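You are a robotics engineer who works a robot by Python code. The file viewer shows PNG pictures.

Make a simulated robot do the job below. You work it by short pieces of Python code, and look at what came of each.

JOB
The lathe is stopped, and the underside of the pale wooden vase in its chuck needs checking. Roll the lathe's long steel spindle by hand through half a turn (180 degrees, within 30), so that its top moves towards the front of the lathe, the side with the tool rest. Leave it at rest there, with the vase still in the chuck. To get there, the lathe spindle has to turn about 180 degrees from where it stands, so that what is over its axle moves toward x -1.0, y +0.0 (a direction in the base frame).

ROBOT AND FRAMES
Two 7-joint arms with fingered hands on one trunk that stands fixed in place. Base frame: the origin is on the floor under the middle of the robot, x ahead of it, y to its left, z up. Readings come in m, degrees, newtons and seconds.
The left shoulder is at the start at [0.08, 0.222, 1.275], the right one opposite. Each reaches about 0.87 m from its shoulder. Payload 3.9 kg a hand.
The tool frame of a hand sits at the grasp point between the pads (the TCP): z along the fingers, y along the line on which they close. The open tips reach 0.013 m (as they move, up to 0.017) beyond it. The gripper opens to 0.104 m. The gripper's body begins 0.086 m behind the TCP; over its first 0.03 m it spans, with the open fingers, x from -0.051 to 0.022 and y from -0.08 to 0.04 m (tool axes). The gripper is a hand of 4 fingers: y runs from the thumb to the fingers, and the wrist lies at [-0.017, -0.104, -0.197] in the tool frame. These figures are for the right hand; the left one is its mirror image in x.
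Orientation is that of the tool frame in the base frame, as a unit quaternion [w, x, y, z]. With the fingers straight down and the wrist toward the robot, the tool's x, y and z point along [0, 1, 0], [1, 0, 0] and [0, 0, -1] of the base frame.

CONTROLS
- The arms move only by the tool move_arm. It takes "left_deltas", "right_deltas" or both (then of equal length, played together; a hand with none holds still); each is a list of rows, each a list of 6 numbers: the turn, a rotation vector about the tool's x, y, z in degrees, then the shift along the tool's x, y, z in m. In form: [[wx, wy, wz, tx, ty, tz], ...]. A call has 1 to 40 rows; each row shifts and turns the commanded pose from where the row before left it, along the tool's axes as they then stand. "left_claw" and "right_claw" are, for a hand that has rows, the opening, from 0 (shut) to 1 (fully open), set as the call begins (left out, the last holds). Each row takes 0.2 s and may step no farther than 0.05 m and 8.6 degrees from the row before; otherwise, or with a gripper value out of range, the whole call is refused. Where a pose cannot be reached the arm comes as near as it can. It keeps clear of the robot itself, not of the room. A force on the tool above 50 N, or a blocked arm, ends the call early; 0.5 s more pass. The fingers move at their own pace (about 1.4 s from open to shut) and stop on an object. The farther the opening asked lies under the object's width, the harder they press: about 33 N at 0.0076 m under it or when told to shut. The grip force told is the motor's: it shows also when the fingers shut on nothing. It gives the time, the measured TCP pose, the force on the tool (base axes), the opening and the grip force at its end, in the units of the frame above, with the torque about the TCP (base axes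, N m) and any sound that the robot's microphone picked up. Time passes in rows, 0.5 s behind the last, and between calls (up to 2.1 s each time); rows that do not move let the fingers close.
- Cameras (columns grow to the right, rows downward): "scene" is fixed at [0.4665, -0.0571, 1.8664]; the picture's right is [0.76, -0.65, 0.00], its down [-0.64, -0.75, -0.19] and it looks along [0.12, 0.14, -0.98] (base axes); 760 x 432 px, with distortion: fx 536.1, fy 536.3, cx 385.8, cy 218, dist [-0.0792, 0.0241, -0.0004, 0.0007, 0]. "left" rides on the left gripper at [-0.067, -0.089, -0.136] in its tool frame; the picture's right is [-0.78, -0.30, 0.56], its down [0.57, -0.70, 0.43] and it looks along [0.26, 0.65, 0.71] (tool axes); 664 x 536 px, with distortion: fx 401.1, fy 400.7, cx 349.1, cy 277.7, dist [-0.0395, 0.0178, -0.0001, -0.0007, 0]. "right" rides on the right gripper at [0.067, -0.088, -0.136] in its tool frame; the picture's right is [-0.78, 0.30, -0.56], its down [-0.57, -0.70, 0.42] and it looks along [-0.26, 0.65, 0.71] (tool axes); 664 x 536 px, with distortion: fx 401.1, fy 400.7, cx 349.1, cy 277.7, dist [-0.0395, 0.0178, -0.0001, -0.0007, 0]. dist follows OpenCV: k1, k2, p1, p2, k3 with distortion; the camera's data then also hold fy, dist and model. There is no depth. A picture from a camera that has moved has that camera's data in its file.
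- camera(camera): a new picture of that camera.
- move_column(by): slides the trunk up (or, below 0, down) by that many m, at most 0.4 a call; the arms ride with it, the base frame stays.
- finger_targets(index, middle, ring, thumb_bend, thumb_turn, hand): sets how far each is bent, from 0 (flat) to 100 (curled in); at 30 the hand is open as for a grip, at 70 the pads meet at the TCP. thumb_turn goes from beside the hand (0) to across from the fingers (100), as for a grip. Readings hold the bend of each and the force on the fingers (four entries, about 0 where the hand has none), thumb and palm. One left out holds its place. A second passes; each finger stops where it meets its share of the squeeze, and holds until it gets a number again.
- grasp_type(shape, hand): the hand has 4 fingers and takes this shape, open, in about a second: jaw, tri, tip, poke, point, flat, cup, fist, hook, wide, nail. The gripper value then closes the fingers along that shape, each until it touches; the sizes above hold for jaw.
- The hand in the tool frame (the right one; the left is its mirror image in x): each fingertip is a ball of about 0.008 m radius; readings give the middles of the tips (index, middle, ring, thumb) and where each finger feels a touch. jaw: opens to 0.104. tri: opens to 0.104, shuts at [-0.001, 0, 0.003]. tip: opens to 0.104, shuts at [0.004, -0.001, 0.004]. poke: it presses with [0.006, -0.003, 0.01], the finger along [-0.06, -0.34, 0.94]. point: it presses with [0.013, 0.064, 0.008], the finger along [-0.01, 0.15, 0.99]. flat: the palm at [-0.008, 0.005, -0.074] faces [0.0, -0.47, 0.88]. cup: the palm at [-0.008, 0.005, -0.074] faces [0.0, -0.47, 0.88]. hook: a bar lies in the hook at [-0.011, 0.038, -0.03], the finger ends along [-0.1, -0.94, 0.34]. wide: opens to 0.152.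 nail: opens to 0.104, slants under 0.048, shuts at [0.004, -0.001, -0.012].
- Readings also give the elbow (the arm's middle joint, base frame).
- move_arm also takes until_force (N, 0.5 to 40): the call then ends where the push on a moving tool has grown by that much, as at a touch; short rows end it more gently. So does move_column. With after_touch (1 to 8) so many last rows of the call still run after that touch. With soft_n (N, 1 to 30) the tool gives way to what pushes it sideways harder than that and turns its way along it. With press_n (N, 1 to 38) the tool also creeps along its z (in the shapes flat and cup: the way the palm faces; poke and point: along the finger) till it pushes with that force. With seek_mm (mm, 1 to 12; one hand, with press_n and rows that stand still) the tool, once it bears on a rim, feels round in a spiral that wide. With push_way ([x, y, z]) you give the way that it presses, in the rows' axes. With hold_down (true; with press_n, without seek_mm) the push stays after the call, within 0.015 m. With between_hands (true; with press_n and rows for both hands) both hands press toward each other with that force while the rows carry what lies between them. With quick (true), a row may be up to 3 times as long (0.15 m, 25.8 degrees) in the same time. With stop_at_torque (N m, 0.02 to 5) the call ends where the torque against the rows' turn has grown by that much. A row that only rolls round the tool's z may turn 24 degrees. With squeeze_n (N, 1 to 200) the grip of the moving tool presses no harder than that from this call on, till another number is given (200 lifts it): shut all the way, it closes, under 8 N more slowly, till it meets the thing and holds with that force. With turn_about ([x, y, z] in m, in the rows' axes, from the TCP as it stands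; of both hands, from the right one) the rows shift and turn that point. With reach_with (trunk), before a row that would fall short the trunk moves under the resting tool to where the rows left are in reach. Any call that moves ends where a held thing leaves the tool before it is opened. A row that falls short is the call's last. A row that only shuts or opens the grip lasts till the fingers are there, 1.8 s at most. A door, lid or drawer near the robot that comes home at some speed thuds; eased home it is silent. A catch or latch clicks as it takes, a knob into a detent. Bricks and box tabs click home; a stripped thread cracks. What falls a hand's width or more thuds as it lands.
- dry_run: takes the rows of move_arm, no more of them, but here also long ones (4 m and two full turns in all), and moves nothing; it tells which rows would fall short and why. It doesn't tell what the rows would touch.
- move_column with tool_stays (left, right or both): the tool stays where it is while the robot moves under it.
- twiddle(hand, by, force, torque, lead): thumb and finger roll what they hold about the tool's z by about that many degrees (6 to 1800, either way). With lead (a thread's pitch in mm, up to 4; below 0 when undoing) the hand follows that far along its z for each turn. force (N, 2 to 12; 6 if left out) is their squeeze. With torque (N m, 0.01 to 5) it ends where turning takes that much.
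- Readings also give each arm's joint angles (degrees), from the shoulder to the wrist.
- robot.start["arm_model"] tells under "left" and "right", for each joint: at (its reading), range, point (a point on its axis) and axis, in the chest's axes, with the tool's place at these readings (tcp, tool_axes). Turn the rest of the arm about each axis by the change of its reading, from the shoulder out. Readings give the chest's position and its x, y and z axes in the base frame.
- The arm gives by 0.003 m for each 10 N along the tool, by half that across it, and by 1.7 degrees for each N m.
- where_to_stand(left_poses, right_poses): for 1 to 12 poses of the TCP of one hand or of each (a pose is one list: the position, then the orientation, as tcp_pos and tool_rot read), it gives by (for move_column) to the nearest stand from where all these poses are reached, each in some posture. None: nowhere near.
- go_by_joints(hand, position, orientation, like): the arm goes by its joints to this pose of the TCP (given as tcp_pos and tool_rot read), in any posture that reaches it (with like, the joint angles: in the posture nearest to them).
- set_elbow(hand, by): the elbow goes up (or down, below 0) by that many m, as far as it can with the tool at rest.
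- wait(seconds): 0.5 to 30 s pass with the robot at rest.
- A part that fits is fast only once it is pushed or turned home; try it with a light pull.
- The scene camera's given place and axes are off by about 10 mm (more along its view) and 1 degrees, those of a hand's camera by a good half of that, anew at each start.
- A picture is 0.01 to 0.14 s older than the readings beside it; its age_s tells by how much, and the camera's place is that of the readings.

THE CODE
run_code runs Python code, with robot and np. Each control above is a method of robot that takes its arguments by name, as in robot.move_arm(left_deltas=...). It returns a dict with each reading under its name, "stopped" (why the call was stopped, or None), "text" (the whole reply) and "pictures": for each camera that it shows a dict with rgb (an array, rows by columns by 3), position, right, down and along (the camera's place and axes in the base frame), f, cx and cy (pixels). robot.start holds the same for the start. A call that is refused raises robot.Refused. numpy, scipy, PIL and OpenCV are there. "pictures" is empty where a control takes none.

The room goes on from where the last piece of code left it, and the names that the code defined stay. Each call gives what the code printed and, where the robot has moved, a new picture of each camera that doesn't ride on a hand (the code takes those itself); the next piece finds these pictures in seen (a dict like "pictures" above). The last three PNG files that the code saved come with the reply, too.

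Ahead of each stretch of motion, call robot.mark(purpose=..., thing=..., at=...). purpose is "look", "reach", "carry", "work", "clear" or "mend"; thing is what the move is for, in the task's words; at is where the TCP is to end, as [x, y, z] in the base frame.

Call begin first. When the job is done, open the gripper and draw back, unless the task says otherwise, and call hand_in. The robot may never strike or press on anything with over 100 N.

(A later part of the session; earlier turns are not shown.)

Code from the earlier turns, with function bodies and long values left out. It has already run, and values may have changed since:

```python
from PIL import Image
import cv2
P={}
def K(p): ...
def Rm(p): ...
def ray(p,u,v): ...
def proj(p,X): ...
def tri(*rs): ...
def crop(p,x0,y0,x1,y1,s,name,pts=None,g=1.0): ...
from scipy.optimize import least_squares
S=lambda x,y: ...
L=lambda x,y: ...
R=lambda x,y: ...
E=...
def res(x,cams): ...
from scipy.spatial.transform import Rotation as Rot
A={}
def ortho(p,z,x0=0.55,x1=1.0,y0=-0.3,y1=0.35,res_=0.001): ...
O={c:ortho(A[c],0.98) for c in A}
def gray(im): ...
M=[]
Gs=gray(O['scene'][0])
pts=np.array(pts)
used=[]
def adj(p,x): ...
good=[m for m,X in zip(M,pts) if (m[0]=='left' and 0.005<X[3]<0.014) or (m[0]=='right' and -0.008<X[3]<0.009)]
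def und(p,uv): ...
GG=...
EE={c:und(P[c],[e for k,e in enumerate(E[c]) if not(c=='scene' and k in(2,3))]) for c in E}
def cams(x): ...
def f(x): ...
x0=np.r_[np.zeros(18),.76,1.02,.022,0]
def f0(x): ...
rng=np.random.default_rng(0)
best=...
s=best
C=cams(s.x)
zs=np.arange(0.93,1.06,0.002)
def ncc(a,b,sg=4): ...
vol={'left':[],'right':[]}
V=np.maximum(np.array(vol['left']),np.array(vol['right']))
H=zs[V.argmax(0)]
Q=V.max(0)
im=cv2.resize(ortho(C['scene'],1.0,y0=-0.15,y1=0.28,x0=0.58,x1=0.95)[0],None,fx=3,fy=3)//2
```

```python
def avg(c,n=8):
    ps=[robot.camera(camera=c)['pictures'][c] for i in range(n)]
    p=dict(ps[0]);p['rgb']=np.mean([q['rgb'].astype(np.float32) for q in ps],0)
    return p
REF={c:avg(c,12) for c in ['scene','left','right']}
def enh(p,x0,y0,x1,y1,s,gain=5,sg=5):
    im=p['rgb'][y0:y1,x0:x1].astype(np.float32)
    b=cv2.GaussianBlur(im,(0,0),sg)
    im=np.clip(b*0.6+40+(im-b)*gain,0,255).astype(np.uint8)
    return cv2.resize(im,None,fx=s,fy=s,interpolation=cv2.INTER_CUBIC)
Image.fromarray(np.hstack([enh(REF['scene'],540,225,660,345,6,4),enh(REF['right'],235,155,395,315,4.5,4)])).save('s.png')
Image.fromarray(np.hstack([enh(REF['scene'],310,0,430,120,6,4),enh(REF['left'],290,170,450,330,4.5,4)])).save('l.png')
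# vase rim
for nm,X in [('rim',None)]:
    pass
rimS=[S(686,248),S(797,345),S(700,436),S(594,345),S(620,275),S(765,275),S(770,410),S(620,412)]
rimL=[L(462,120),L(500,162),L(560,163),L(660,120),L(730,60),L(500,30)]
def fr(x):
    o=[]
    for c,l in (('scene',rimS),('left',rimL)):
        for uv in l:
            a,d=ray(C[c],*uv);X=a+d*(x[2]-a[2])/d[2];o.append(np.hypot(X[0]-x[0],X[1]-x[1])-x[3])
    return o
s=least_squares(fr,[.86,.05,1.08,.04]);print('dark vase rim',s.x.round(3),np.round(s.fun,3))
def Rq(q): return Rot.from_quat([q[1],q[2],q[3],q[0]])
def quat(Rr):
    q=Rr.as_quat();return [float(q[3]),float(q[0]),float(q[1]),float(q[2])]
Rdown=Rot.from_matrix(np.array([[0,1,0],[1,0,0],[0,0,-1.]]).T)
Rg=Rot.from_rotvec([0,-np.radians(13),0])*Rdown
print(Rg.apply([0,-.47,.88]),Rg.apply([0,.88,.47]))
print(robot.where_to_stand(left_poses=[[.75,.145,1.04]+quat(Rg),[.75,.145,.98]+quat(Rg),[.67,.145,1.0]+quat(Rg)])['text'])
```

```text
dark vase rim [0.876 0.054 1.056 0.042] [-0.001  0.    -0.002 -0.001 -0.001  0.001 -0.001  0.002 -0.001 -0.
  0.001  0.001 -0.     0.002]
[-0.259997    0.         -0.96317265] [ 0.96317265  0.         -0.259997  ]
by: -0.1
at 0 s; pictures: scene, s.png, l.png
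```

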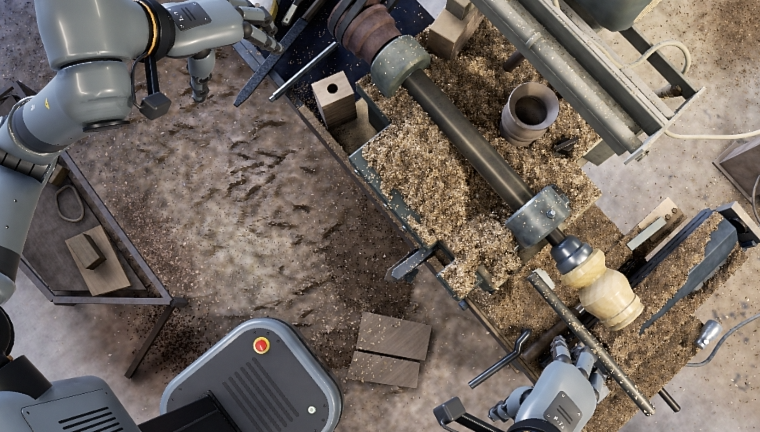

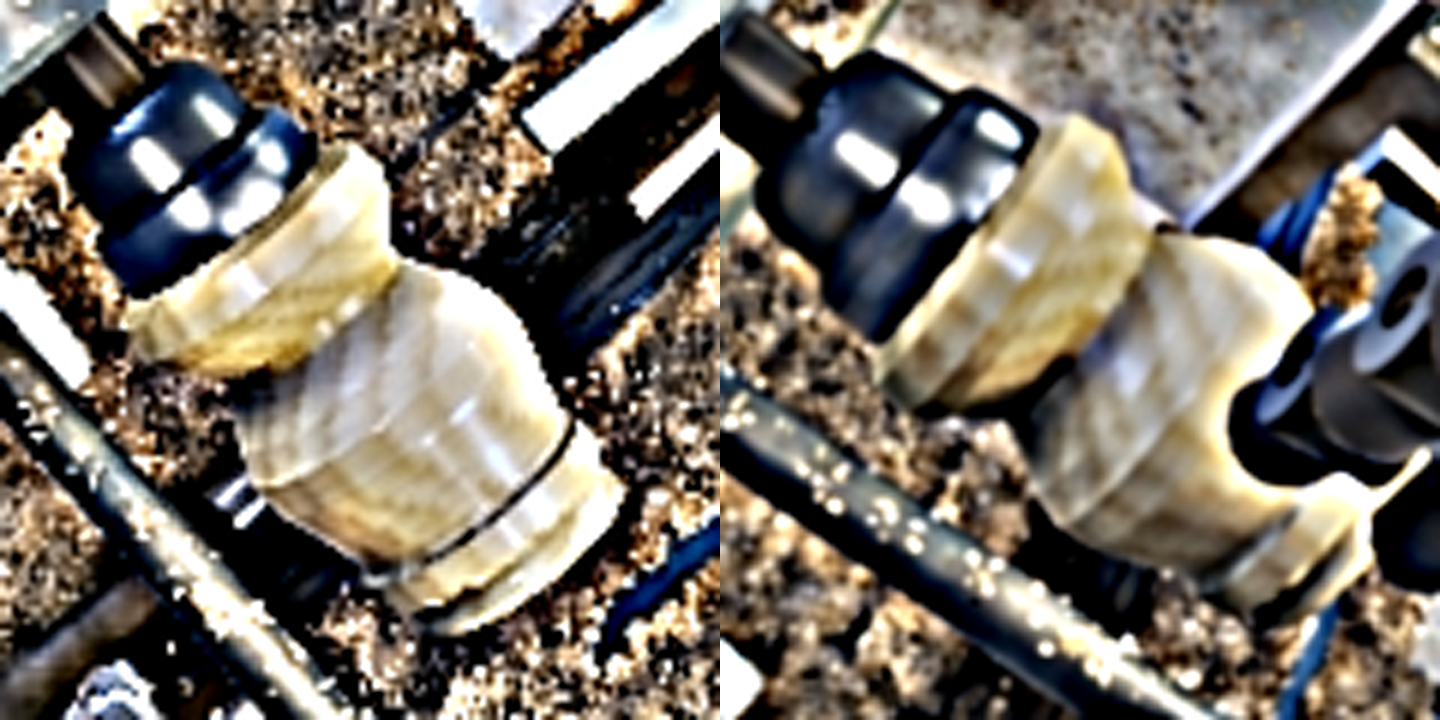

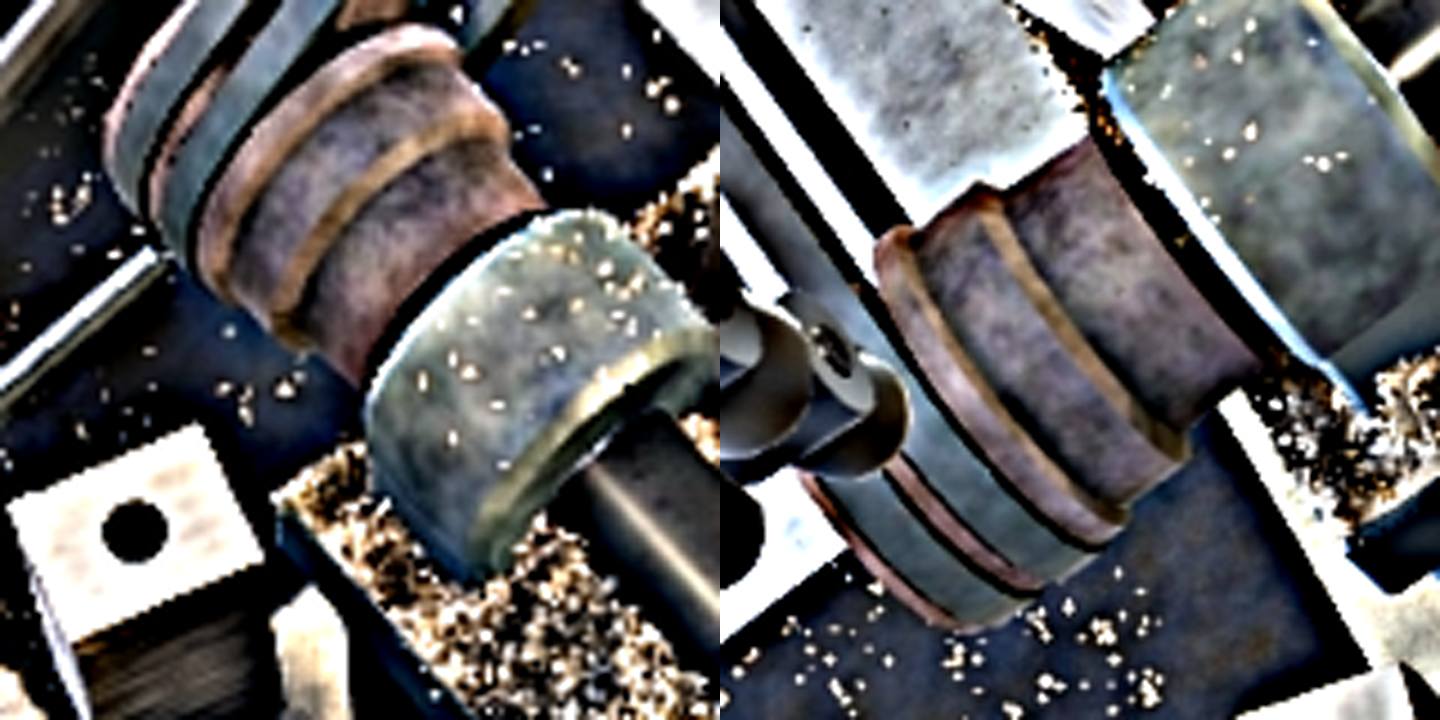

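```python
n_t=np.array([0,-.47,.88]);n_t/=np.linalg.norm(n_t);f_t=np.array([0,n_t[2],-n_t[1]])
palm=np.array([0.008,0.005,-0.074])
AX=np.array([0.770,0.145,1.009]);RAD=0.023
def pose_for(s,gap=0,Rr=Rg,y=0.14):
    n=Rr.apply(n_t);cpt=AX-n*(RAD+gap)
    p=cpt-Rr.apply(palm+s*f_t);p[1]=y;return p
def rows_to(p0,R0,plist,Rlist):
    rows=[]
    for p,Rr in zip(plist,Rlist):
        rows.append([*np.degrees((R0.inv()*Rr).as_rotvec()),*R0.inv().apply(p-p0)]);p0,R0=p,Rr
    return [[float(v) for v in r] for r in rows]
st=robot.start
ps=[pose_for(0.025,0.04),pose_for(0.025,-0.01),pose_for(0.105,-0.01)]
print(np.round(ps,3))
print(robot.where_to_stand(left_poses=[list(p)+quat(Rg) for p in ps])['text'])
print(robot.dry_run(left_deltas=rows_to(np.array(st['left_tcp_pos']),Rq(st['left_tool_rot']),ps,[Rg]*3))['text'])
for dz in (0.08,0.12,0.16):
    print(dz,robot.dry_run(left_deltas=rows_to(np.array(st['left_tcp_pos']),Rq(st['left_tool_rot']),[p+[0,0,dz] for p in ps],[Rg]*3))['text'])
```

```text
[[0.774 0.14  1.003]
 [0.761 0.14  0.955]
 [0.684 0.14  0.976]]
by: -0.1
every row is in reach
left fingertips at the last pose, as now bent (base frame): [[0.742, 0.128, 0.987], [0.744, 0.151, 0.986], [0.743, 0.175, 0.99], [0.626, 0.14, 0.962]]
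0.08 every row is in reach
left fingertips at the last pose, as now bent (base frame): [[0.742, 0.128, 1.067], [0.744, 0.151, 1.066], [0.743, 0.175, 1.07], [0.626, 0.14, 1.042]]
0.12 every row is in reach
left fingertips at the last pose, as now bent (base frame): [[0.742, 0.128, 1.107], [0.743, 0.151, 1.106], [0.743, 0.175, 1.11], [0.626, 0.14, 1.082]]
0.16 every row is in reach
left fingertips at the last pose, as now bent (base frame): [[0.742, 0.128, 1.147], [0.743, 0.151, 1.146], [0.743, 0.175, 1.15], [0.626, 0.14, 1.122]]
at 0 s; pictures: scene
```

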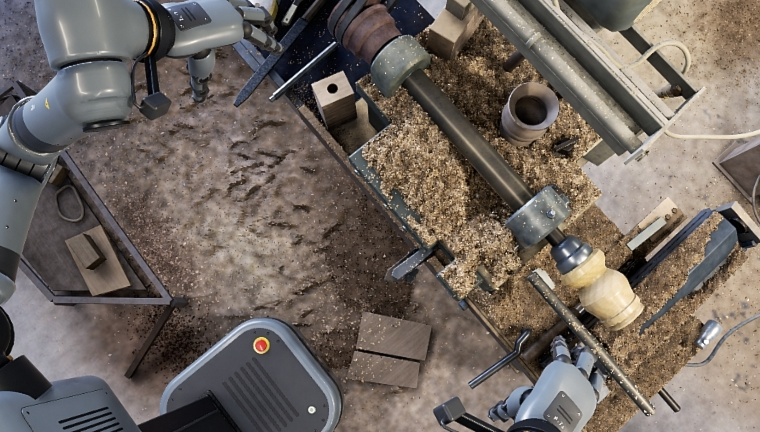

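```python
def line_y(obs):
    def g(x):
        o=[]
        for c,uv in obs:
            a,d=ray(C[c],*uv);n=np.cross(d,[0,1,0]);n/=np.linalg.norm(n);o.append(n@(a-[x[0],0,x[1]]))
        return o
    s=least_squares(g,[.9,1.1]);return s.x.round(3),np.round(s.fun,3)
print('bracket lower edge',line_y([('scene',S(560,50)),('scene',S(1030,538)),('left',L(3,205)),('left',L(225,20))]))
robot.mark(purpose='reach',thing='lathe spindle',at=[float(v) for v in pose_for(0.025)])
r=robot.grasp_type(shape='flat',hand='left');print(r['text'])
tips=np.array(r['left_fingertips']);print('along',(tips-palm)@f_t,'normal',(tips-palm)@n_t)
p=robot.camera(camera='left')['pictures']['left'];Image.fromarray(p['rgb']).save('l.png')
```

```text
bracket lower edge (array([0.878, 1.135]), array([-0.001,  0.001,  0.001, -0.001]))
time_s: 0.9
left_tcp_pos: [0.5255, 0.3145, 1.2098]
left_tool_rot: [0.0, 0.707, 0.707, -0.001]
left_force: [-0.2, 0.5, -0.1]
left_moment: [-0.02, 0.02, 0.02]
left_gripper_width: 0.0
left_gripper_force: 0.0
left_shape: flat
left_bend: [4.0, 2.0, 2.0, 74.0, 4.0]
left_finger forces: [0.1, 0.0, 0.0, 0.0, 0.1, 0.0]
left_fingertips: [[-0.0161, 0.0906, -0.0178], [0.0104, 0.1029, -0.0175], [0.0384, 0.0941, -0.0204], [-0.0473, 0.0523, -0.0449]]
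left_joint angles: [28.0, 54.8, 5.0, 126.8, 54.9, -106.6, 34.5]
left_elbow: [0.2129, 0.4484, 1.1502]
right_tcp_pos: [0.5595, -0.2312, 1.1709]
right_tool_rot: [0.0, 0.707, 0.707, -0.001]
right_force: [-0.1, 1.2, 0.3]
right_moment: [0.01, 0.0, -0.03]
right_gripper_width: 0.1038
right_gripper_force: 0.0
right_shape: jaw
right_bend: [30.0, 30.0, 30.0, 30.0, 98.0]
right_finger forces: [0.0, 0.0, 0.0, 0.0, 0.0, 0.0]
right_fingertips: [[0.0118, 0.059, 0.003], [-0.0112, 0.0601, 0.0038], [-0.0347, 0.0585, -0.0006], [0.0006, -0.0597, 0.0009]]
right_joint angles: [40.9, 71.7, -24.8, 127.1, 59.6, -86.9, 54.4]
right_elbow: [0.2217, -0.4744, 1.2333]
trunk travel left (down, up): [-0.725, 0.215]
chest position: [0.0008, 0.0001, 1.2719]
chest axes: [[1.0, 0.0001, -0.0002], [-0.0001, 1.0, 0.0], [0.0002, 0.0, 1.0]]
along [0.10198194 0.1129728  0.10384432 0.05543142] normal [0.00924575 0.00371574 0.00530348 0.00338496]
at 1 s; pictures: scene, l.png
```

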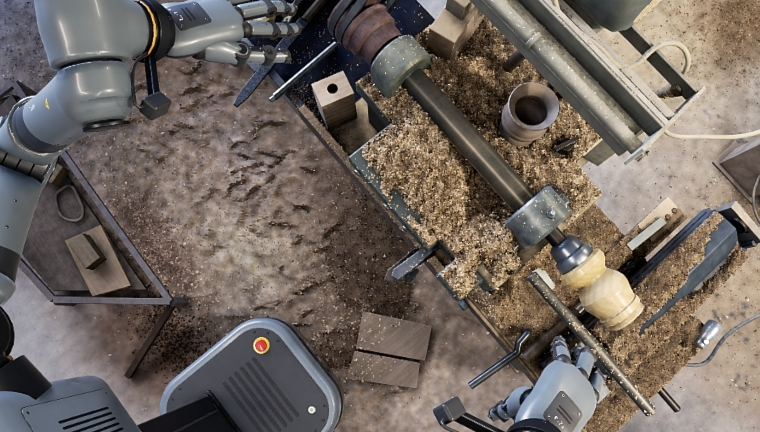

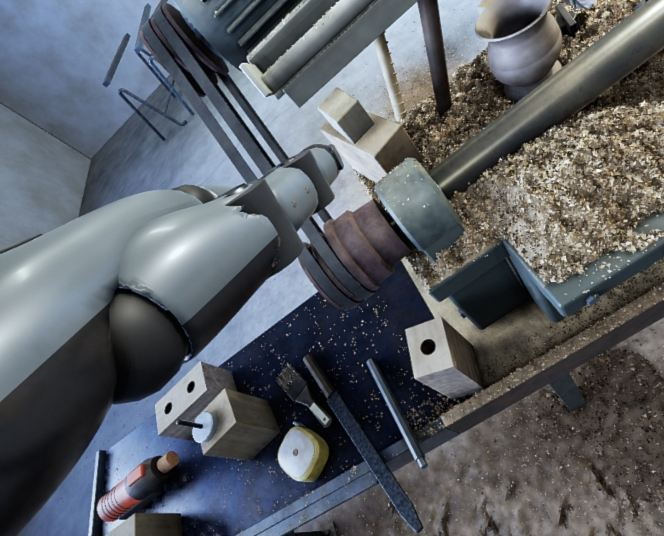

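```python
from scipy.spatial.transform import Slerp
cur_p=np.array(r['left_tcp_pos']);cur_R=Rq(r['left_tool_rot'])
goal=pose_for(0.025,0.045,y=0.145)
N=12;ts=np.arange(1,N+1)/N;ss=ts*ts*(3-2*ts)
sl=Slerp([0,1],Rot.concatenate([cur_R,Rg]))
pl=[cur_p+(goal-cur_p)*np.array([s_,1-(1-s_)**1.3,s_**1.3]) for s_ in ss]
rows=rows_to(cur_p,cur_R,pl,[sl(s_) for s_ in ss])
print(max(np.linalg.norm(x[3:]) for x in rows))
r=robot.move_arm(left_deltas=rows);print(r['text'])
H1={c:avg(c,8) for c in ['scene','left','right']}
Image.fromarray(H1['left']['rgb'].astype(np.uint8)).resize((1328,1072),Image.LANCZOS).save('l.png')
Image.fromarray(H1['right']['rgb'].astype(np.uint8)).save('r.png')
tw=np.array(r['left_tcp_pos'])+Rq(r['left_tool_rot']).apply(r['left_fingertips']);print(tw)
crop(H1['scene'],300,20,600,260,4,'s.png',pts=proj(C['scene'],tw))
```

```text
0.046448170488158046
time_s: 3.8
left_tcp_pos: [0.7754, 0.1456, 1.008]
left_tool_rot: [0.079, 0.703, 0.703, 0.078]
left_force: [0.1, 0.2, -0.4]
left_moment: [-0.01, -0.01, -0.01]
left_gripper_width: 0.0
left_gripper_force: 0.0
left_shape: flat
left_bend: [2.0, 0.0, 0.0, 33.0, 0.0]
left_finger forces: [0.0, 0.0, 0.0, 0.1, 0.0, 0.0]
left_fingertips: [[-0.0162, 0.092, -0.0194], [0.0111, 0.1046, -0.0191], [0.0389, 0.0971, -0.0245], [-0.0418, 0.0563, -0.0474]]
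left_joint angles: [49.0, 28.1, -39.7, 72.4, 18.2, -57.8, 45.2]
left_elbow: [0.3167, 0.3081, 1.1268]
right_tcp_pos: [0.5596, -0.2313, 1.1708]
right_tool_rot: [0.0, 0.707, 0.707, -0.001]
right_force: [0.2, -0.4, -0.3]
right_moment: [0.01, -0.01, 0.0]
right_gripper_width: 0.1038
right_gripper_force: 0.0
right_shape: jaw
right_bend: [30.0, 30.0, 30.0, 30.0, 98.0]
right_finger forces: [0.1, 0.0, 0.0, 0.0, 0.0, 0.0]
right_fingertips: [[0.0118, 0.059, 0.003], [-0.0112, 0.0601, 0.0038], [-0.0347, 0.0585, -0.0006], [0.0006, -0.0597, 0.0009]]
right_joint angles: [41.0, 71.7, -24.8, 127.0, 59.7, -86.9, 54.3]
right_elbow: [0.2191, -0.4746, 1.232]
left joints allow a turn about the tool's z of: [70.0, -70.0]
trunk travel left (down, up): [-0.725, 0.215]
chest position: [0.0001, -0.0003, 1.2712]
chest axes: [[1.0, 0.0, -0.0001], [0.0, 1.0, 0.0001], [0.0001, -0.0001, 1.0]]
[[0.86085222 0.12944171 1.04723809]
 [0.87321233 0.15674323 1.04968641]
 [0.8647103  0.18454962 1.05326001]
 [0.81985133 0.10387547 1.06670973]]
at 4 s; pictures: scene, l.png, r.png, s.png
```

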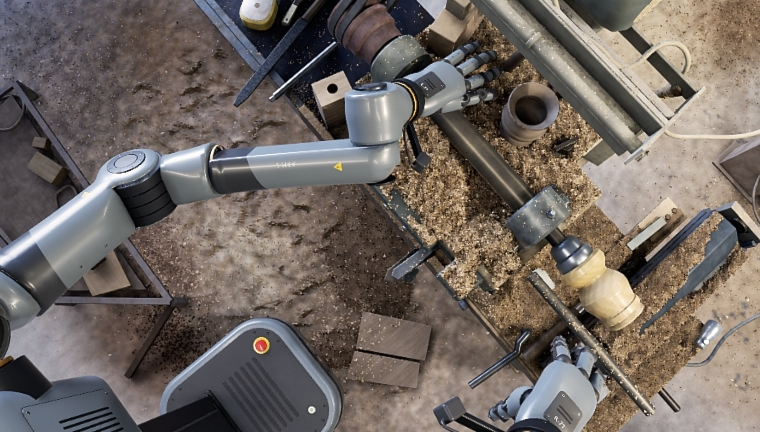

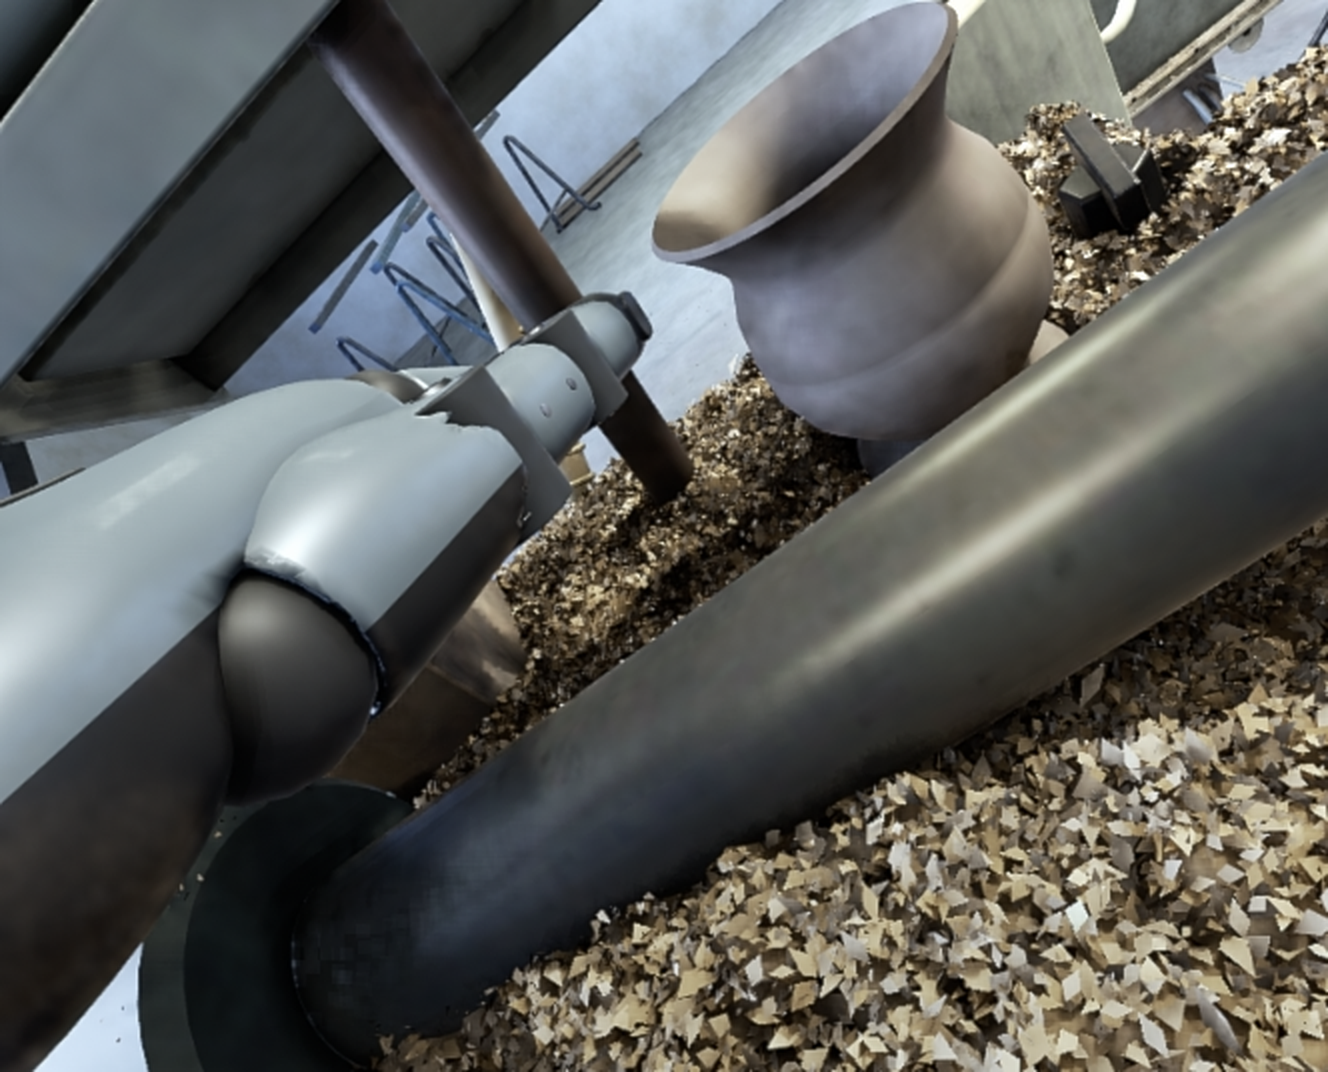

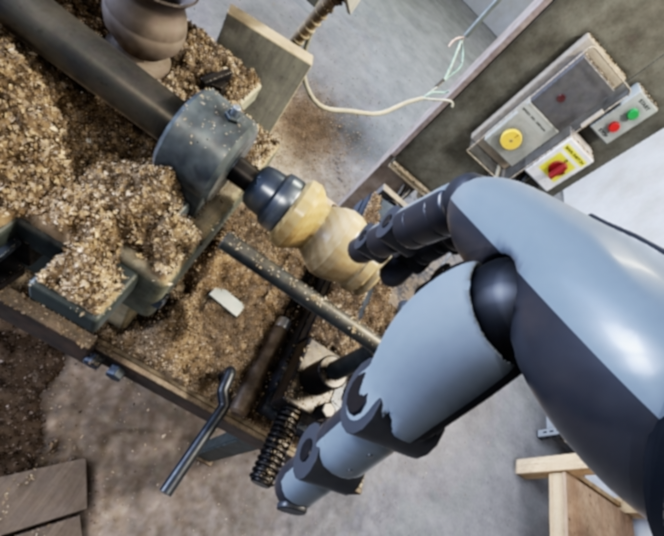

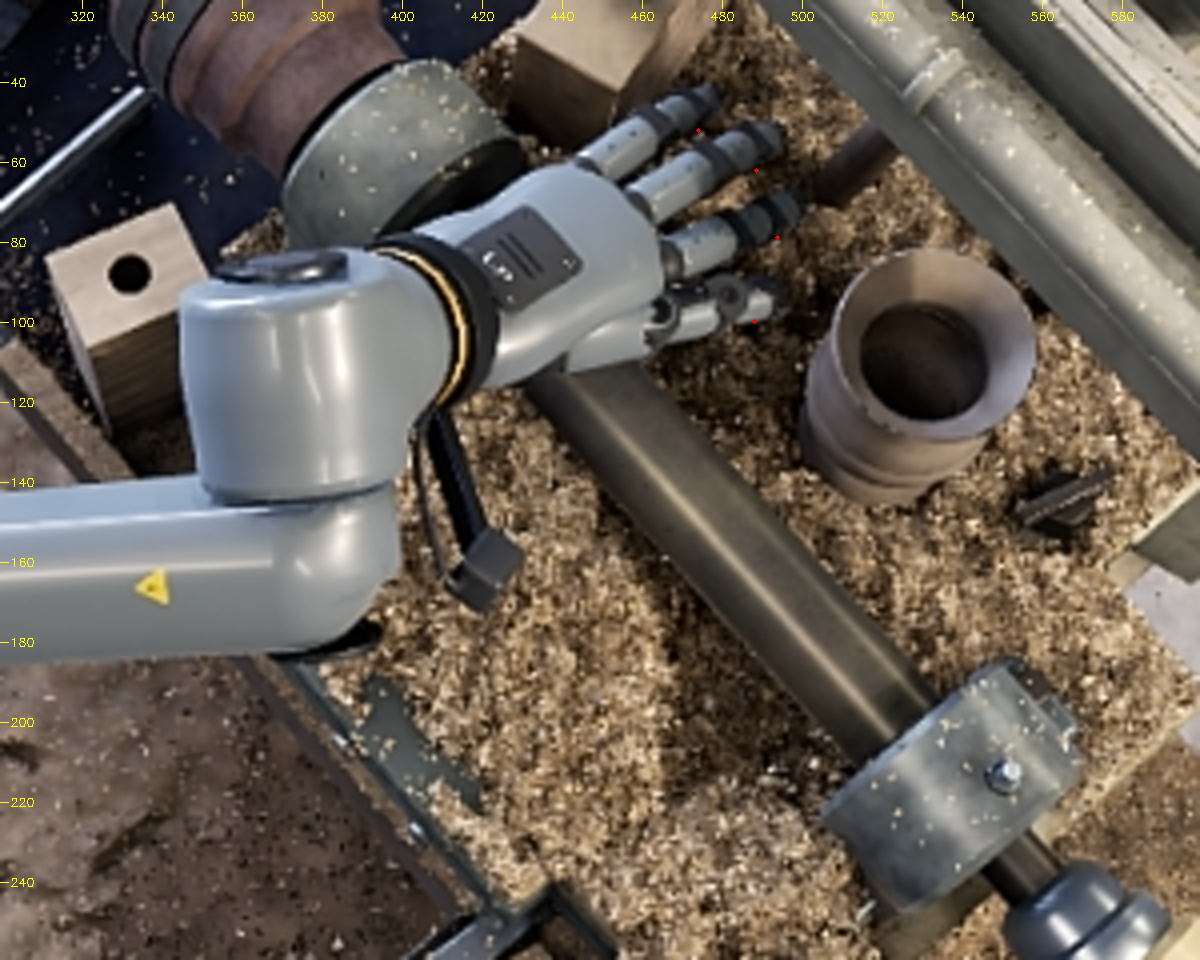

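```python
L2=lambda x,y:(x/2-.25,y/2-.25)
S2=lambda x,y:(300+x/4-.5,20+y/4-.5)
E2=[L2(420,812),L2(600,680),L2(870,484),L2(1100,318),L2(1322,157),L2(960,742),L2(1100,657),L2(1322,512)]
tipS=[S2(787,207),S2(766,137),S2(703,100),S2(768,297)]
def adjL(p,x):  # offsets in camera axes
    R0=Rm(p).T;return adj(p,np.r_[R0@x[:3],R0@x[3:6]])
def cams2(x):
    return {'scene':adj(A['scene'],x[:6]),'left':adjL(A['left'],x[6:12]),'right':adjL(A['right'],x[12:18]),'left2':adjL(H1['left'],x[6:12])}
EE['left2']=und(H1['left'],E2)
LM=[dict(left=L(850,100),left2=L2(1122,185)),dict(left=L(335,440),left2=L2(670,485),scene=S(590,192))]
rimL2=[L2(652,240),L2(690,263),L2(800,206),L2(925,82),L2(950,10),L2(800,65),L2(700,160)]
def f2(x):
    Cc=cams2(x);o=[]
    for c in GG:
        d1=GG[c][0]@Rm(Cc['scene']);d2=GG[c][1]@Rm(Cc[c]);n=np.cross(d1,d2);n/=np.linalg.norm(n,axis=1)[:,None]
        e=n@(Cc['scene']['position']-Cc[c]['position'])/0.001
        o+=list(e/(1+e*e)**0.45)
    a=np.array([x[18],0,x[19]]);d=np.array([x[21],1,0.]);d/=np.linalg.norm(d)
    for c in EE:
        n=np.cross(EE[c]@Rm(Cc[c]),d);n/=np.linalg.norm(n,axis=1)[:,None]
        o+=list((abs(n@(Cc[c]['position']-a))-x[20])/0.0007)
    o+=list((proj(Cc['scene'],tw)-np.array(tipS)).ravel()/1.2)
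    for m in LM: o+=list(np.array(tri(*[ray(Cc[c],*uv) for c,uv in m.items()])[1])/0.002)
    sg=[.006,.006,.01]+[np.radians(.6)]*3+([.0035]*3+[np.radians(.35)]*3)*2
    o+=list(x[:18]/sg);o.append(x[21]/0.02)
    return np.array(o)
best=None
for t in range(10):
    xi=x0.copy();xi[:18]+=rng.normal(size=18)*0.004*(t>0)
    s=least_squares(f2,xi,x_scale=0.01)
    if best is None or s.cost<best.cost:best=s
s=best;xb=s.x.copy();print(s.cost,s.x[:18].reshape(3,6).round(4),s.x[18:].round(4))
C=cams2(xb);print(proj(C['scene'],tw)-np.array(tipS))
def fr(x):
    o=[]
    for c,l in (('scene',rimS),('left',rimL),('left2',rimL2)):
        for uv in l:
            a,d=ray(C[c],*uv);X=a+d*(x[2]-a[2])/d[2];o.append(np.hypot(X[0]-x[0],X[1]-x[1])-x[3])
    return o
s=least_squares(fr,[.86,.05,1.06,.04]);print('dark vase rim',s.x.round(3),np.round(s.fun,3))
cur_p=np.array(r['left_tcp_pos']);cur_R=Rq(r['left_tool_rot'])
for uv in [L2(150,940),L2(225,805),L2(290,795),L2(375,715),L2(440,650),L2(510,555),L2(570,495),L2(625,400),L2(650,330)]:
    a,d=ray(C['left2'],*uv);a=cur_R.inv().apply(a-cur_p);d=cur_R.inv().apply(d)
    print([(round((a+d*(xx-a[0])/d[0]-palm)@f_t,3),round((a+d*(xx-a[0])/d[0]-palm)@n_t,3)) for xx in (-0.035,-0.02,-0.005)])
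tips=np.array(r['left_fingertips']);print('along',(tips-palm)@f_t,'normal',(tips-palm)@n_t)
```

```text
69.3085588966095 [[ 0.0028  0.0002 -0.0158 -0.0016 -0.0016  0.0093]
 [ 0.0084 -0.0005  0.0052 -0.0025  0.0146  0.0039]
 [ 0.0005  0.0034 -0.0077 -0.0048 -0.0012 -0.0003]] [ 0.763   1.0074  0.0227 -0.009 ]
[[ 0.05036957  0.71144778]
 [-0.09305204  1.18293482]
 [ 0.78844239  0.3438938 ]
 [-0.92993226 -0.47320685]]
dark vase rim [0.865 0.048 1.054 0.041] [-0.001 -0.    -0.002 -0.    -0.     0.001 -0.001  0.003 -0.001 -0.001
  0.    -0.    -0.001  0.002 -0.     0.002  0.001 -0.001  0.001  0.002
 -0.003]
[(np.float64(-0.081), np.float64(0.002)), (np.float64(-0.072), np.float64(0.005)), (np.float64(-0.062), np.float64(0.008))]
[(np.float64(-0.074), np.float64(0.001)), (np.float64(-0.061), np.float64(0.004)), (np.float64(-0.048), np.float64(0.007))]
[(np.float64(-0.071), np.float64(0.003)), (np.float64(-0.056), np.float64(0.008)), (np.float64(-0.042), np.float64(0.012))]
[(np.float64(-0.061), np.float64(0.005)), (np.float64(-0.043), np.float64(0.01)), (np.float64(-0.025), np.float64(0.015))]
[(np.float64(-0.05), np.float64(0.007)), (np.float64(-0.028), np.float64(0.013)), (np.float64(-0.005), np.float64(0.019))]
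[(np.float64(-0.029), np.float64(0.009)), (np.float64(0.002), np.float64(0.016)), (np.float64(0.034), np.float64(0.022))]
[(np.float64(-0.002), np.float64(0.013)), (np.float64(0.04), np.float64(0.022)), (np.float64(0.082), np.float64(0.03))]
[(np.float64(0.065), np.float64(0.018)), (np.float64(0.134), np.float64(0.028)), (np.float64(0.203), np.float64(0.037))]
[(np.float64(0.166), np.float64(0.02)), (np.float64(0.276), np.float64(0.03)), (np.float64(0.386), np.float64(0.041))]
along [0.10246307 0.11371855 0.104559   0.05778195] normal [ 0.00717488  0.00150354  0.00027364 -0.00070466]
at 4 s; pictures: none, as the robot has not moved
```

```python
AX=np.array([0.762,0.145,1.0074]);RAD=0.0227
g1=pose_for(0.025,0.026,y=0.145);g2=pose_for(0.025,-0.002,y=0.145)
pl=[cur_p+(g1-cur_p)*t for t in (0.25,0.5,0.75,1)]+[g1+(g2-g1)*t for t in np.arange(1,8)/7]
r=robot.move_arm(left_deltas=rows_to(cur_p,Rg,pl,[Rg]*len(pl)),until_force=3);print(r['text'])
def state(r):
    p=np.array(r['left_tcp_pos']);Rr=Rq(r['left_tool_rot']);a=Rr.inv().apply(AX-p)-palm
    tips=np.array(r['left_fingertips'])
    print('s',round(a@f_t,4),'gap',round(a@n_t-RAD,4),'F along,normal',np.round([np.array(r['left_force'])@Rr.apply(f_t),np.array(r['left_force'])@Rr.apply(n_t)],1),'tips',((tips-palm)@f_t).round(3),((tips-palm)@n_t).round(3))
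state(r)
T=[{c:avg(c,8) for c in ['scene','left','right']}]
Image.fromarray(T[-1]['left']['rgb'].astype(np.uint8)).resize((1328,1072),Image.LANCZOS).save('l.png')
```

```text
time_s: 6.3
left_tcp_pos: [0.7594, 0.1441, 0.9764]
left_tool_rot: [0.079, 0.702, 0.704, 0.077]
left_force: [0.6, 0.2, 1.9]
left_moment: [-0.11, 0.08, 0.01]
left_gripper_width: 0.0
left_gripper_force: 0.1
left_shape: flat
left_bend: [1.0, 0.0, 0.0, 71.0, 0.0]
left_finger forces: [0.0, 0.0, 0.0, 0.0, 2.1, 0.0]
left_fingertips: [[-0.0164, 0.0937, -0.0196], [0.0111, 0.1046, -0.0191], [0.0389, 0.0971, -0.0245], [-0.0405, 0.0555, -0.0474]]
left_touch: [-, -, -, [-0.0331, 0.0198, -0.0566]]
left_joint angles: [44.2, 28.0, -40.2, 75.1, 14.6, -56.3, 47.5]
left_elbow: [0.3002, 0.3126, 1.1052]
right_tcp_pos: [0.5595, -0.2312, 1.1708]
right_tool_rot: [0.0, 0.707, 0.707, -0.001]
right_force: [-0.6, 0.2, -0.5]
right_moment: [0.0, 0.02, 0.01]
right_gripper_width: 0.1038
right_gripper_force: 0.3
right_shape: jaw
right_bend: [30.0, 30.0, 30.0, 30.0, 98.0]
right_finger forces: [0.0, 0.1, 0.0, 0.0, 0.0, 0.1]
right_fingertips: [[0.0118, 0.059, 0.003], [-0.0112, 0.0601, 0.0038], [-0.0347, 0.0585, -0.0006], [0.0006, -0.0597, 0.0009]]
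right_joint angles: [41.0, 71.7, -24.8, 127.0, 59.7, -86.9, 54.3]
right_elbow: [0.2191, -0.4746, 1.232]
left joints allow a turn about the tool's z of: [80.0, -80.0]
trunk travel left (down, up): [-0.724, 0.216]
chest position: [-0.0001, -0.0002, 1.2712]
chest axes: [[1.0, 0.0001, 0.0], [-0.0001, 1.0, 0.0], [0.0, 0.0, 1.0]]
stopped in row 9 (left hand): the force on the tool changed by as much as was asked; the commanded pose now lies on the row's line, as far along as the tool got
s 0.0247 gap 0.0144 F along,normal [ 0.1 -2. ] tips [0.104 0.114 0.105 0.057] [ 0.006  0.002  0.    -0.   ]
at 6 s; pictures: scene, l.png
```

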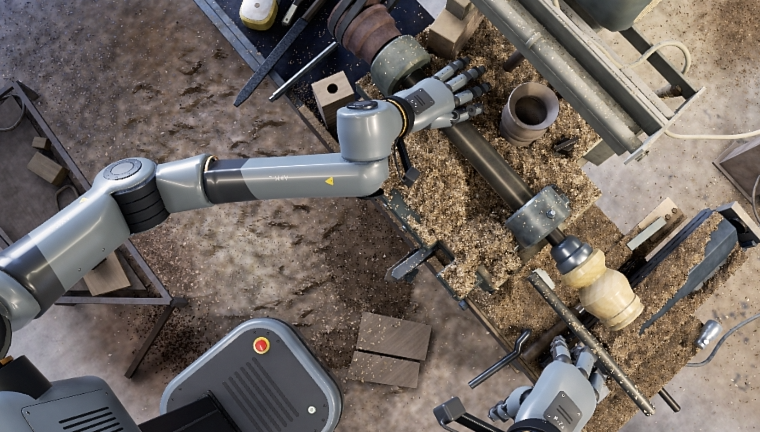

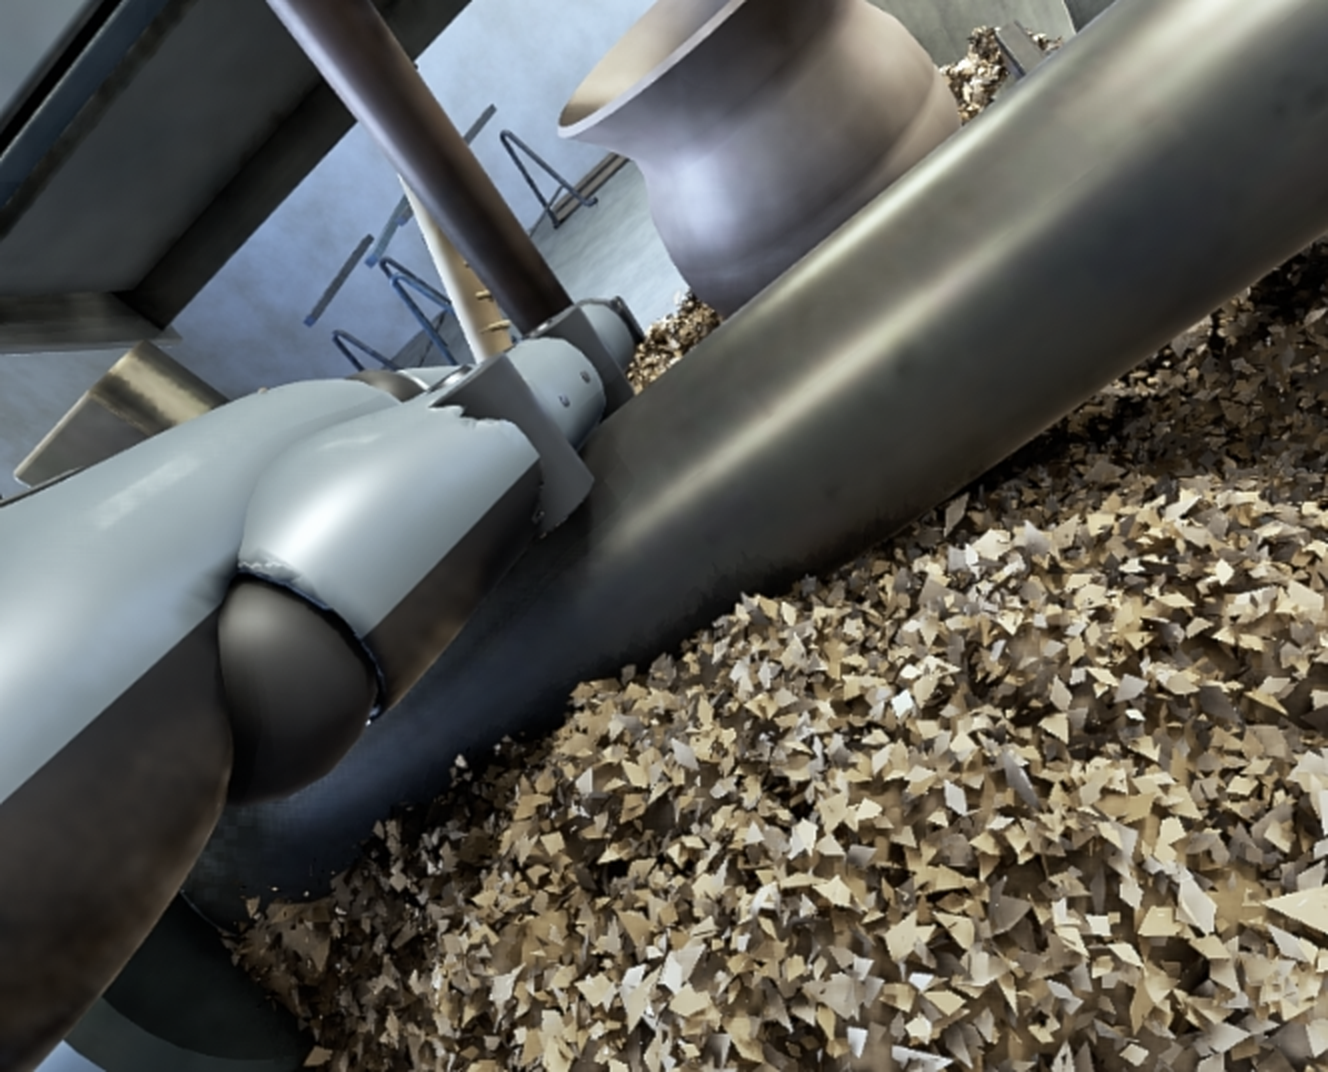

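```python
cur_p=np.array(r['left_tcp_pos']);p_touch=cur_p.copy()
robot.mark(purpose='work',thing='lathe spindle',at=[float(v) for v in cur_p-0.0715*Rg.apply(f_t)])
def stroke(ds): return [[0,0,0,*[float(v) for v in -d*f_t]] for d in ds]
r=robot.move_arm(left_deltas=stroke([0,0,0,0.002,0.003,0.004,0.004,0.004,0.004,0.003]),press_n=12);print(r['text']);state(r)
T.append({c:avg(c,8) for c in ['scene','left','right']})
Image.fromarray(T[-1]['left']['rgb'].astype(np.uint8)).resize((1328,1072),Image.LANCZOS).save('l.png')
def vase(t): return np.hstack([enh(t['scene'],540,225,660,345,4,4),enh(t['right'],235,155,395,315,3,4),enh(t['scene'],310,0,430,120,4,4)])
Image.fromarray(np.vstack([vase(t) for t in T])).save('s.png')
```

```text
time_s: 8.8
left_tcp_pos: [0.7358, 0.1437, 0.9806]
left_tool_rot: [0.086, 0.7, 0.705, 0.078]
left_force: [4.4, 1.4, 9.1]
left_moment: [-0.39, -0.02, 0.18]
left_gripper_width: 0.0
left_gripper_force: 0.0
left_shape: flat
left_bend: [1.0, 0.0, 0.0, 72.0, 0.0]
left_finger forces: [0.0, 0.0, 0.0, 0.1, 9.3, 0.1]
left_fingertips: [[-0.0162, 0.0933, -0.0209], [0.0111, 0.1046, -0.0191], [0.0389, 0.0971, -0.0245], [-0.0405, 0.0555, -0.0474]]
left_touch: [-, -, -, [-0.0375, 0.0423, -0.0468]]
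left_joint angles: [40.0, 29.9, -39.0, 82.8, 12.7, -59.1, 49.1]
left_elbow: [0.2841, 0.3247, 1.0931]
right_tcp_pos: [0.559, -0.2311, 1.1711]
right_tool_rot: [0.0, 0.707, 0.707, -0.001]
right_force: [-0.6, -0.8, 0.5]
right_moment: [0.03, 0.01, 0.03]
right_gripper_width: 0.1038
right_gripper_force: 0.0
right_shape: jaw
right_bend: [30.0, 30.0, 30.0, 30.0, 98.0]
right_finger forces: [0.1, 0.1, 0.0, 0.1, 0.0, 0.1]
right_fingertips: [[0.0118, 0.059, 0.003], [-0.0112, 0.0601, 0.0038], [-0.0347, 0.0585, -0.0006], [0.0006, -0.0597, 0.0009]]
right_joint angles: [41.0, 71.8, -24.7, 127.0, 59.7, -86.9, 54.3]
right_elbow: [0.2191, -0.4746, 1.232]
left joints allow a turn about the tool's z of: [100.0, -90.0]
trunk travel left (down, up): [-0.724, 0.216]
chest position: [-0.0006, -0.0007, 1.2711]
chest axes: [[1.0, 0.0007, 0.0004], [-0.0007, 1.0, 0.0], [-0.0004, 0.0, 1.0]]
s 0.0489 gap 0.0123 F along,normal [ 1.9 -9.9] tips [0.103 0.114 0.105 0.057] [ 0.005  0.002  0.    -0.   ]
at 9 s; pictures: scene, l.png, s.png
```

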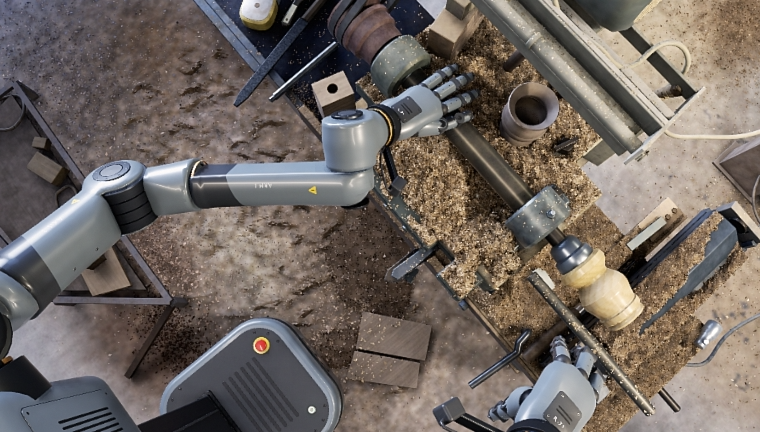

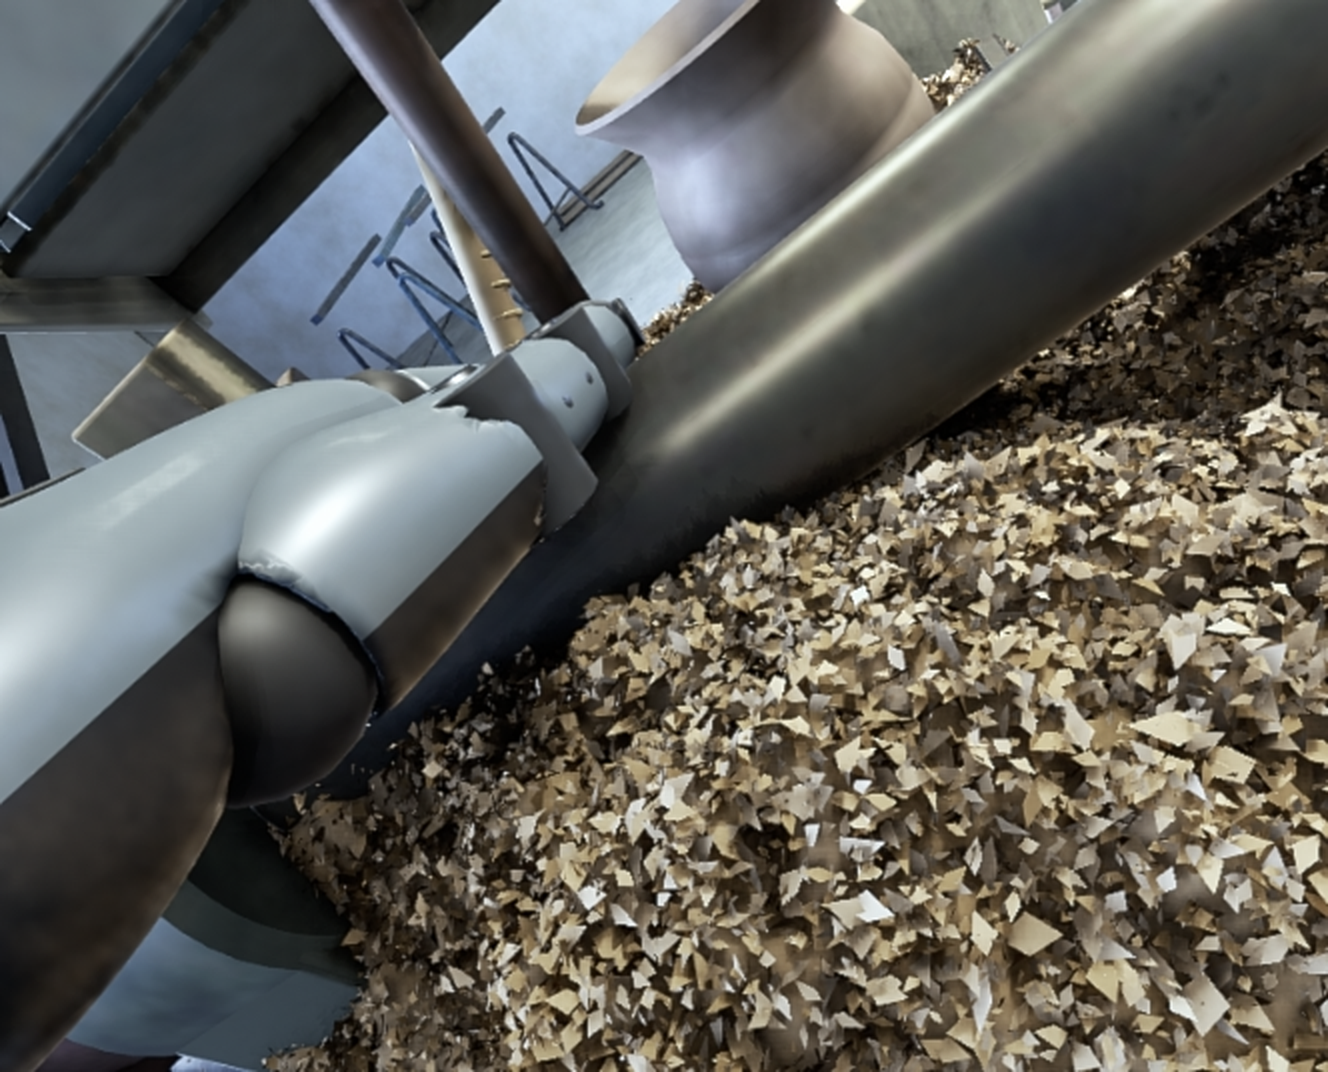

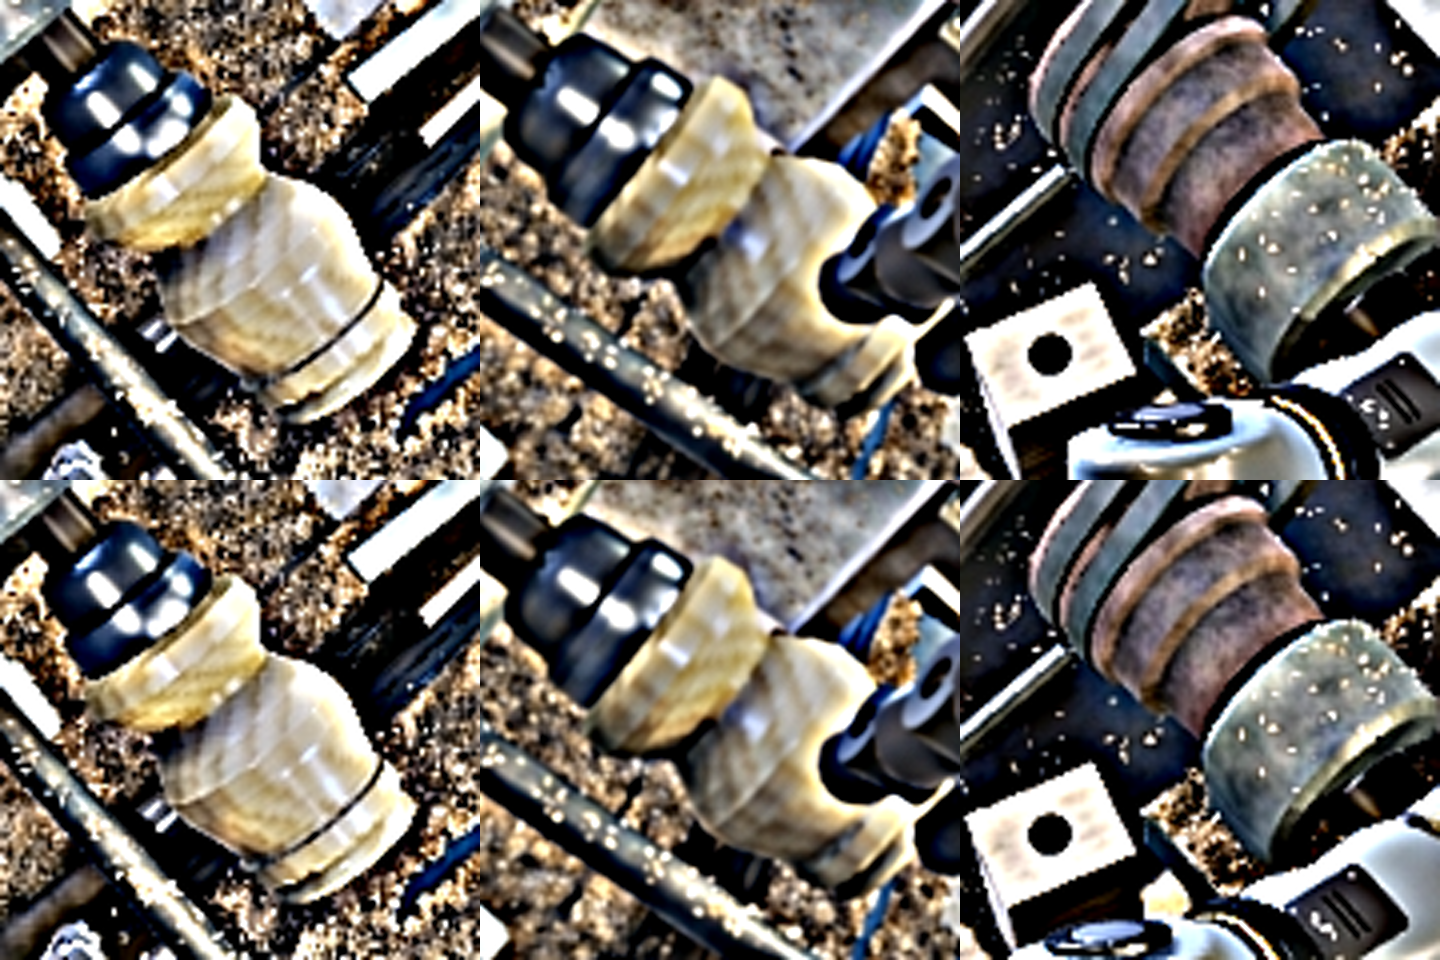

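```python
def sample(p,X):
    uv=proj(p,X.reshape(-1,3)).reshape(*X.shape[:2],2).astype(np.float32)
    return cv2.remap(p['rgb'].astype(np.float32),uv[...,0],uv[...,1],cv2.INTER_CUBIC),uv
def unwrap(p,ys,rs,angs,ax):  # angle from top toward -x
    a=np.radians(angs)[:,None];rs=np.broadcast_to(rs,ys.shape)[None]
    X=np.stack([ax[0]+ax[2]*ys[None]-rs*np.sin(a),ys[None]+0*a,ax[1]+rs*np.cos(a)],-1)
    return sample(p,X)
ax=[xb[18],xb[19],xb[21]]
def camL(p): return adjL(p,xb[6:12])
def hp(im,s1=1.5,s2=10):
    g=np.log(np.maximum(im.mean(2),1)+10);return cv2.GaussianBlur(g,(0,0),s1)-cv2.GaussianBlur(g,(0,0),s2)
ys=np.arange(0.11,-0.02,-0.0004);angs=np.arange(-10,125,1.)
def spin(p):
    g=hp(unwrap(camL(p),ys,RAD,angs,ax)[0],1.2,8)
    return g-cv2.blur(g,(61,1))
U=[spin(p) for p in [H1['left']]+[t['left'] for t in T]]
Image.fromarray(cv2.resize(np.clip(128+np.vstack(U)*2500,0,255).astype(np.uint8),None,fx=3,fy=3)).save('l.png')
yv=np.arange(-0.14,-0.30,-0.0005);av=np.arange(-60,100,1.)
V_=[unwrap(adj(t['scene'],xb[:6]),yv,0.04,av,ax)[0] for t in T]
def e2(im):
    b=cv2.GaussianBlur(im,(0,0),8);return np.clip(b*0.6+40+(im-b)*5,0,255).astype(np.uint8)
Image.fromarray(cv2.resize(np.vstack([e2(v) for v in V_]),None,fx=3,fy=3)).save('s.png')
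```

```text
at 9 s; pictures: l.png, s.png
```

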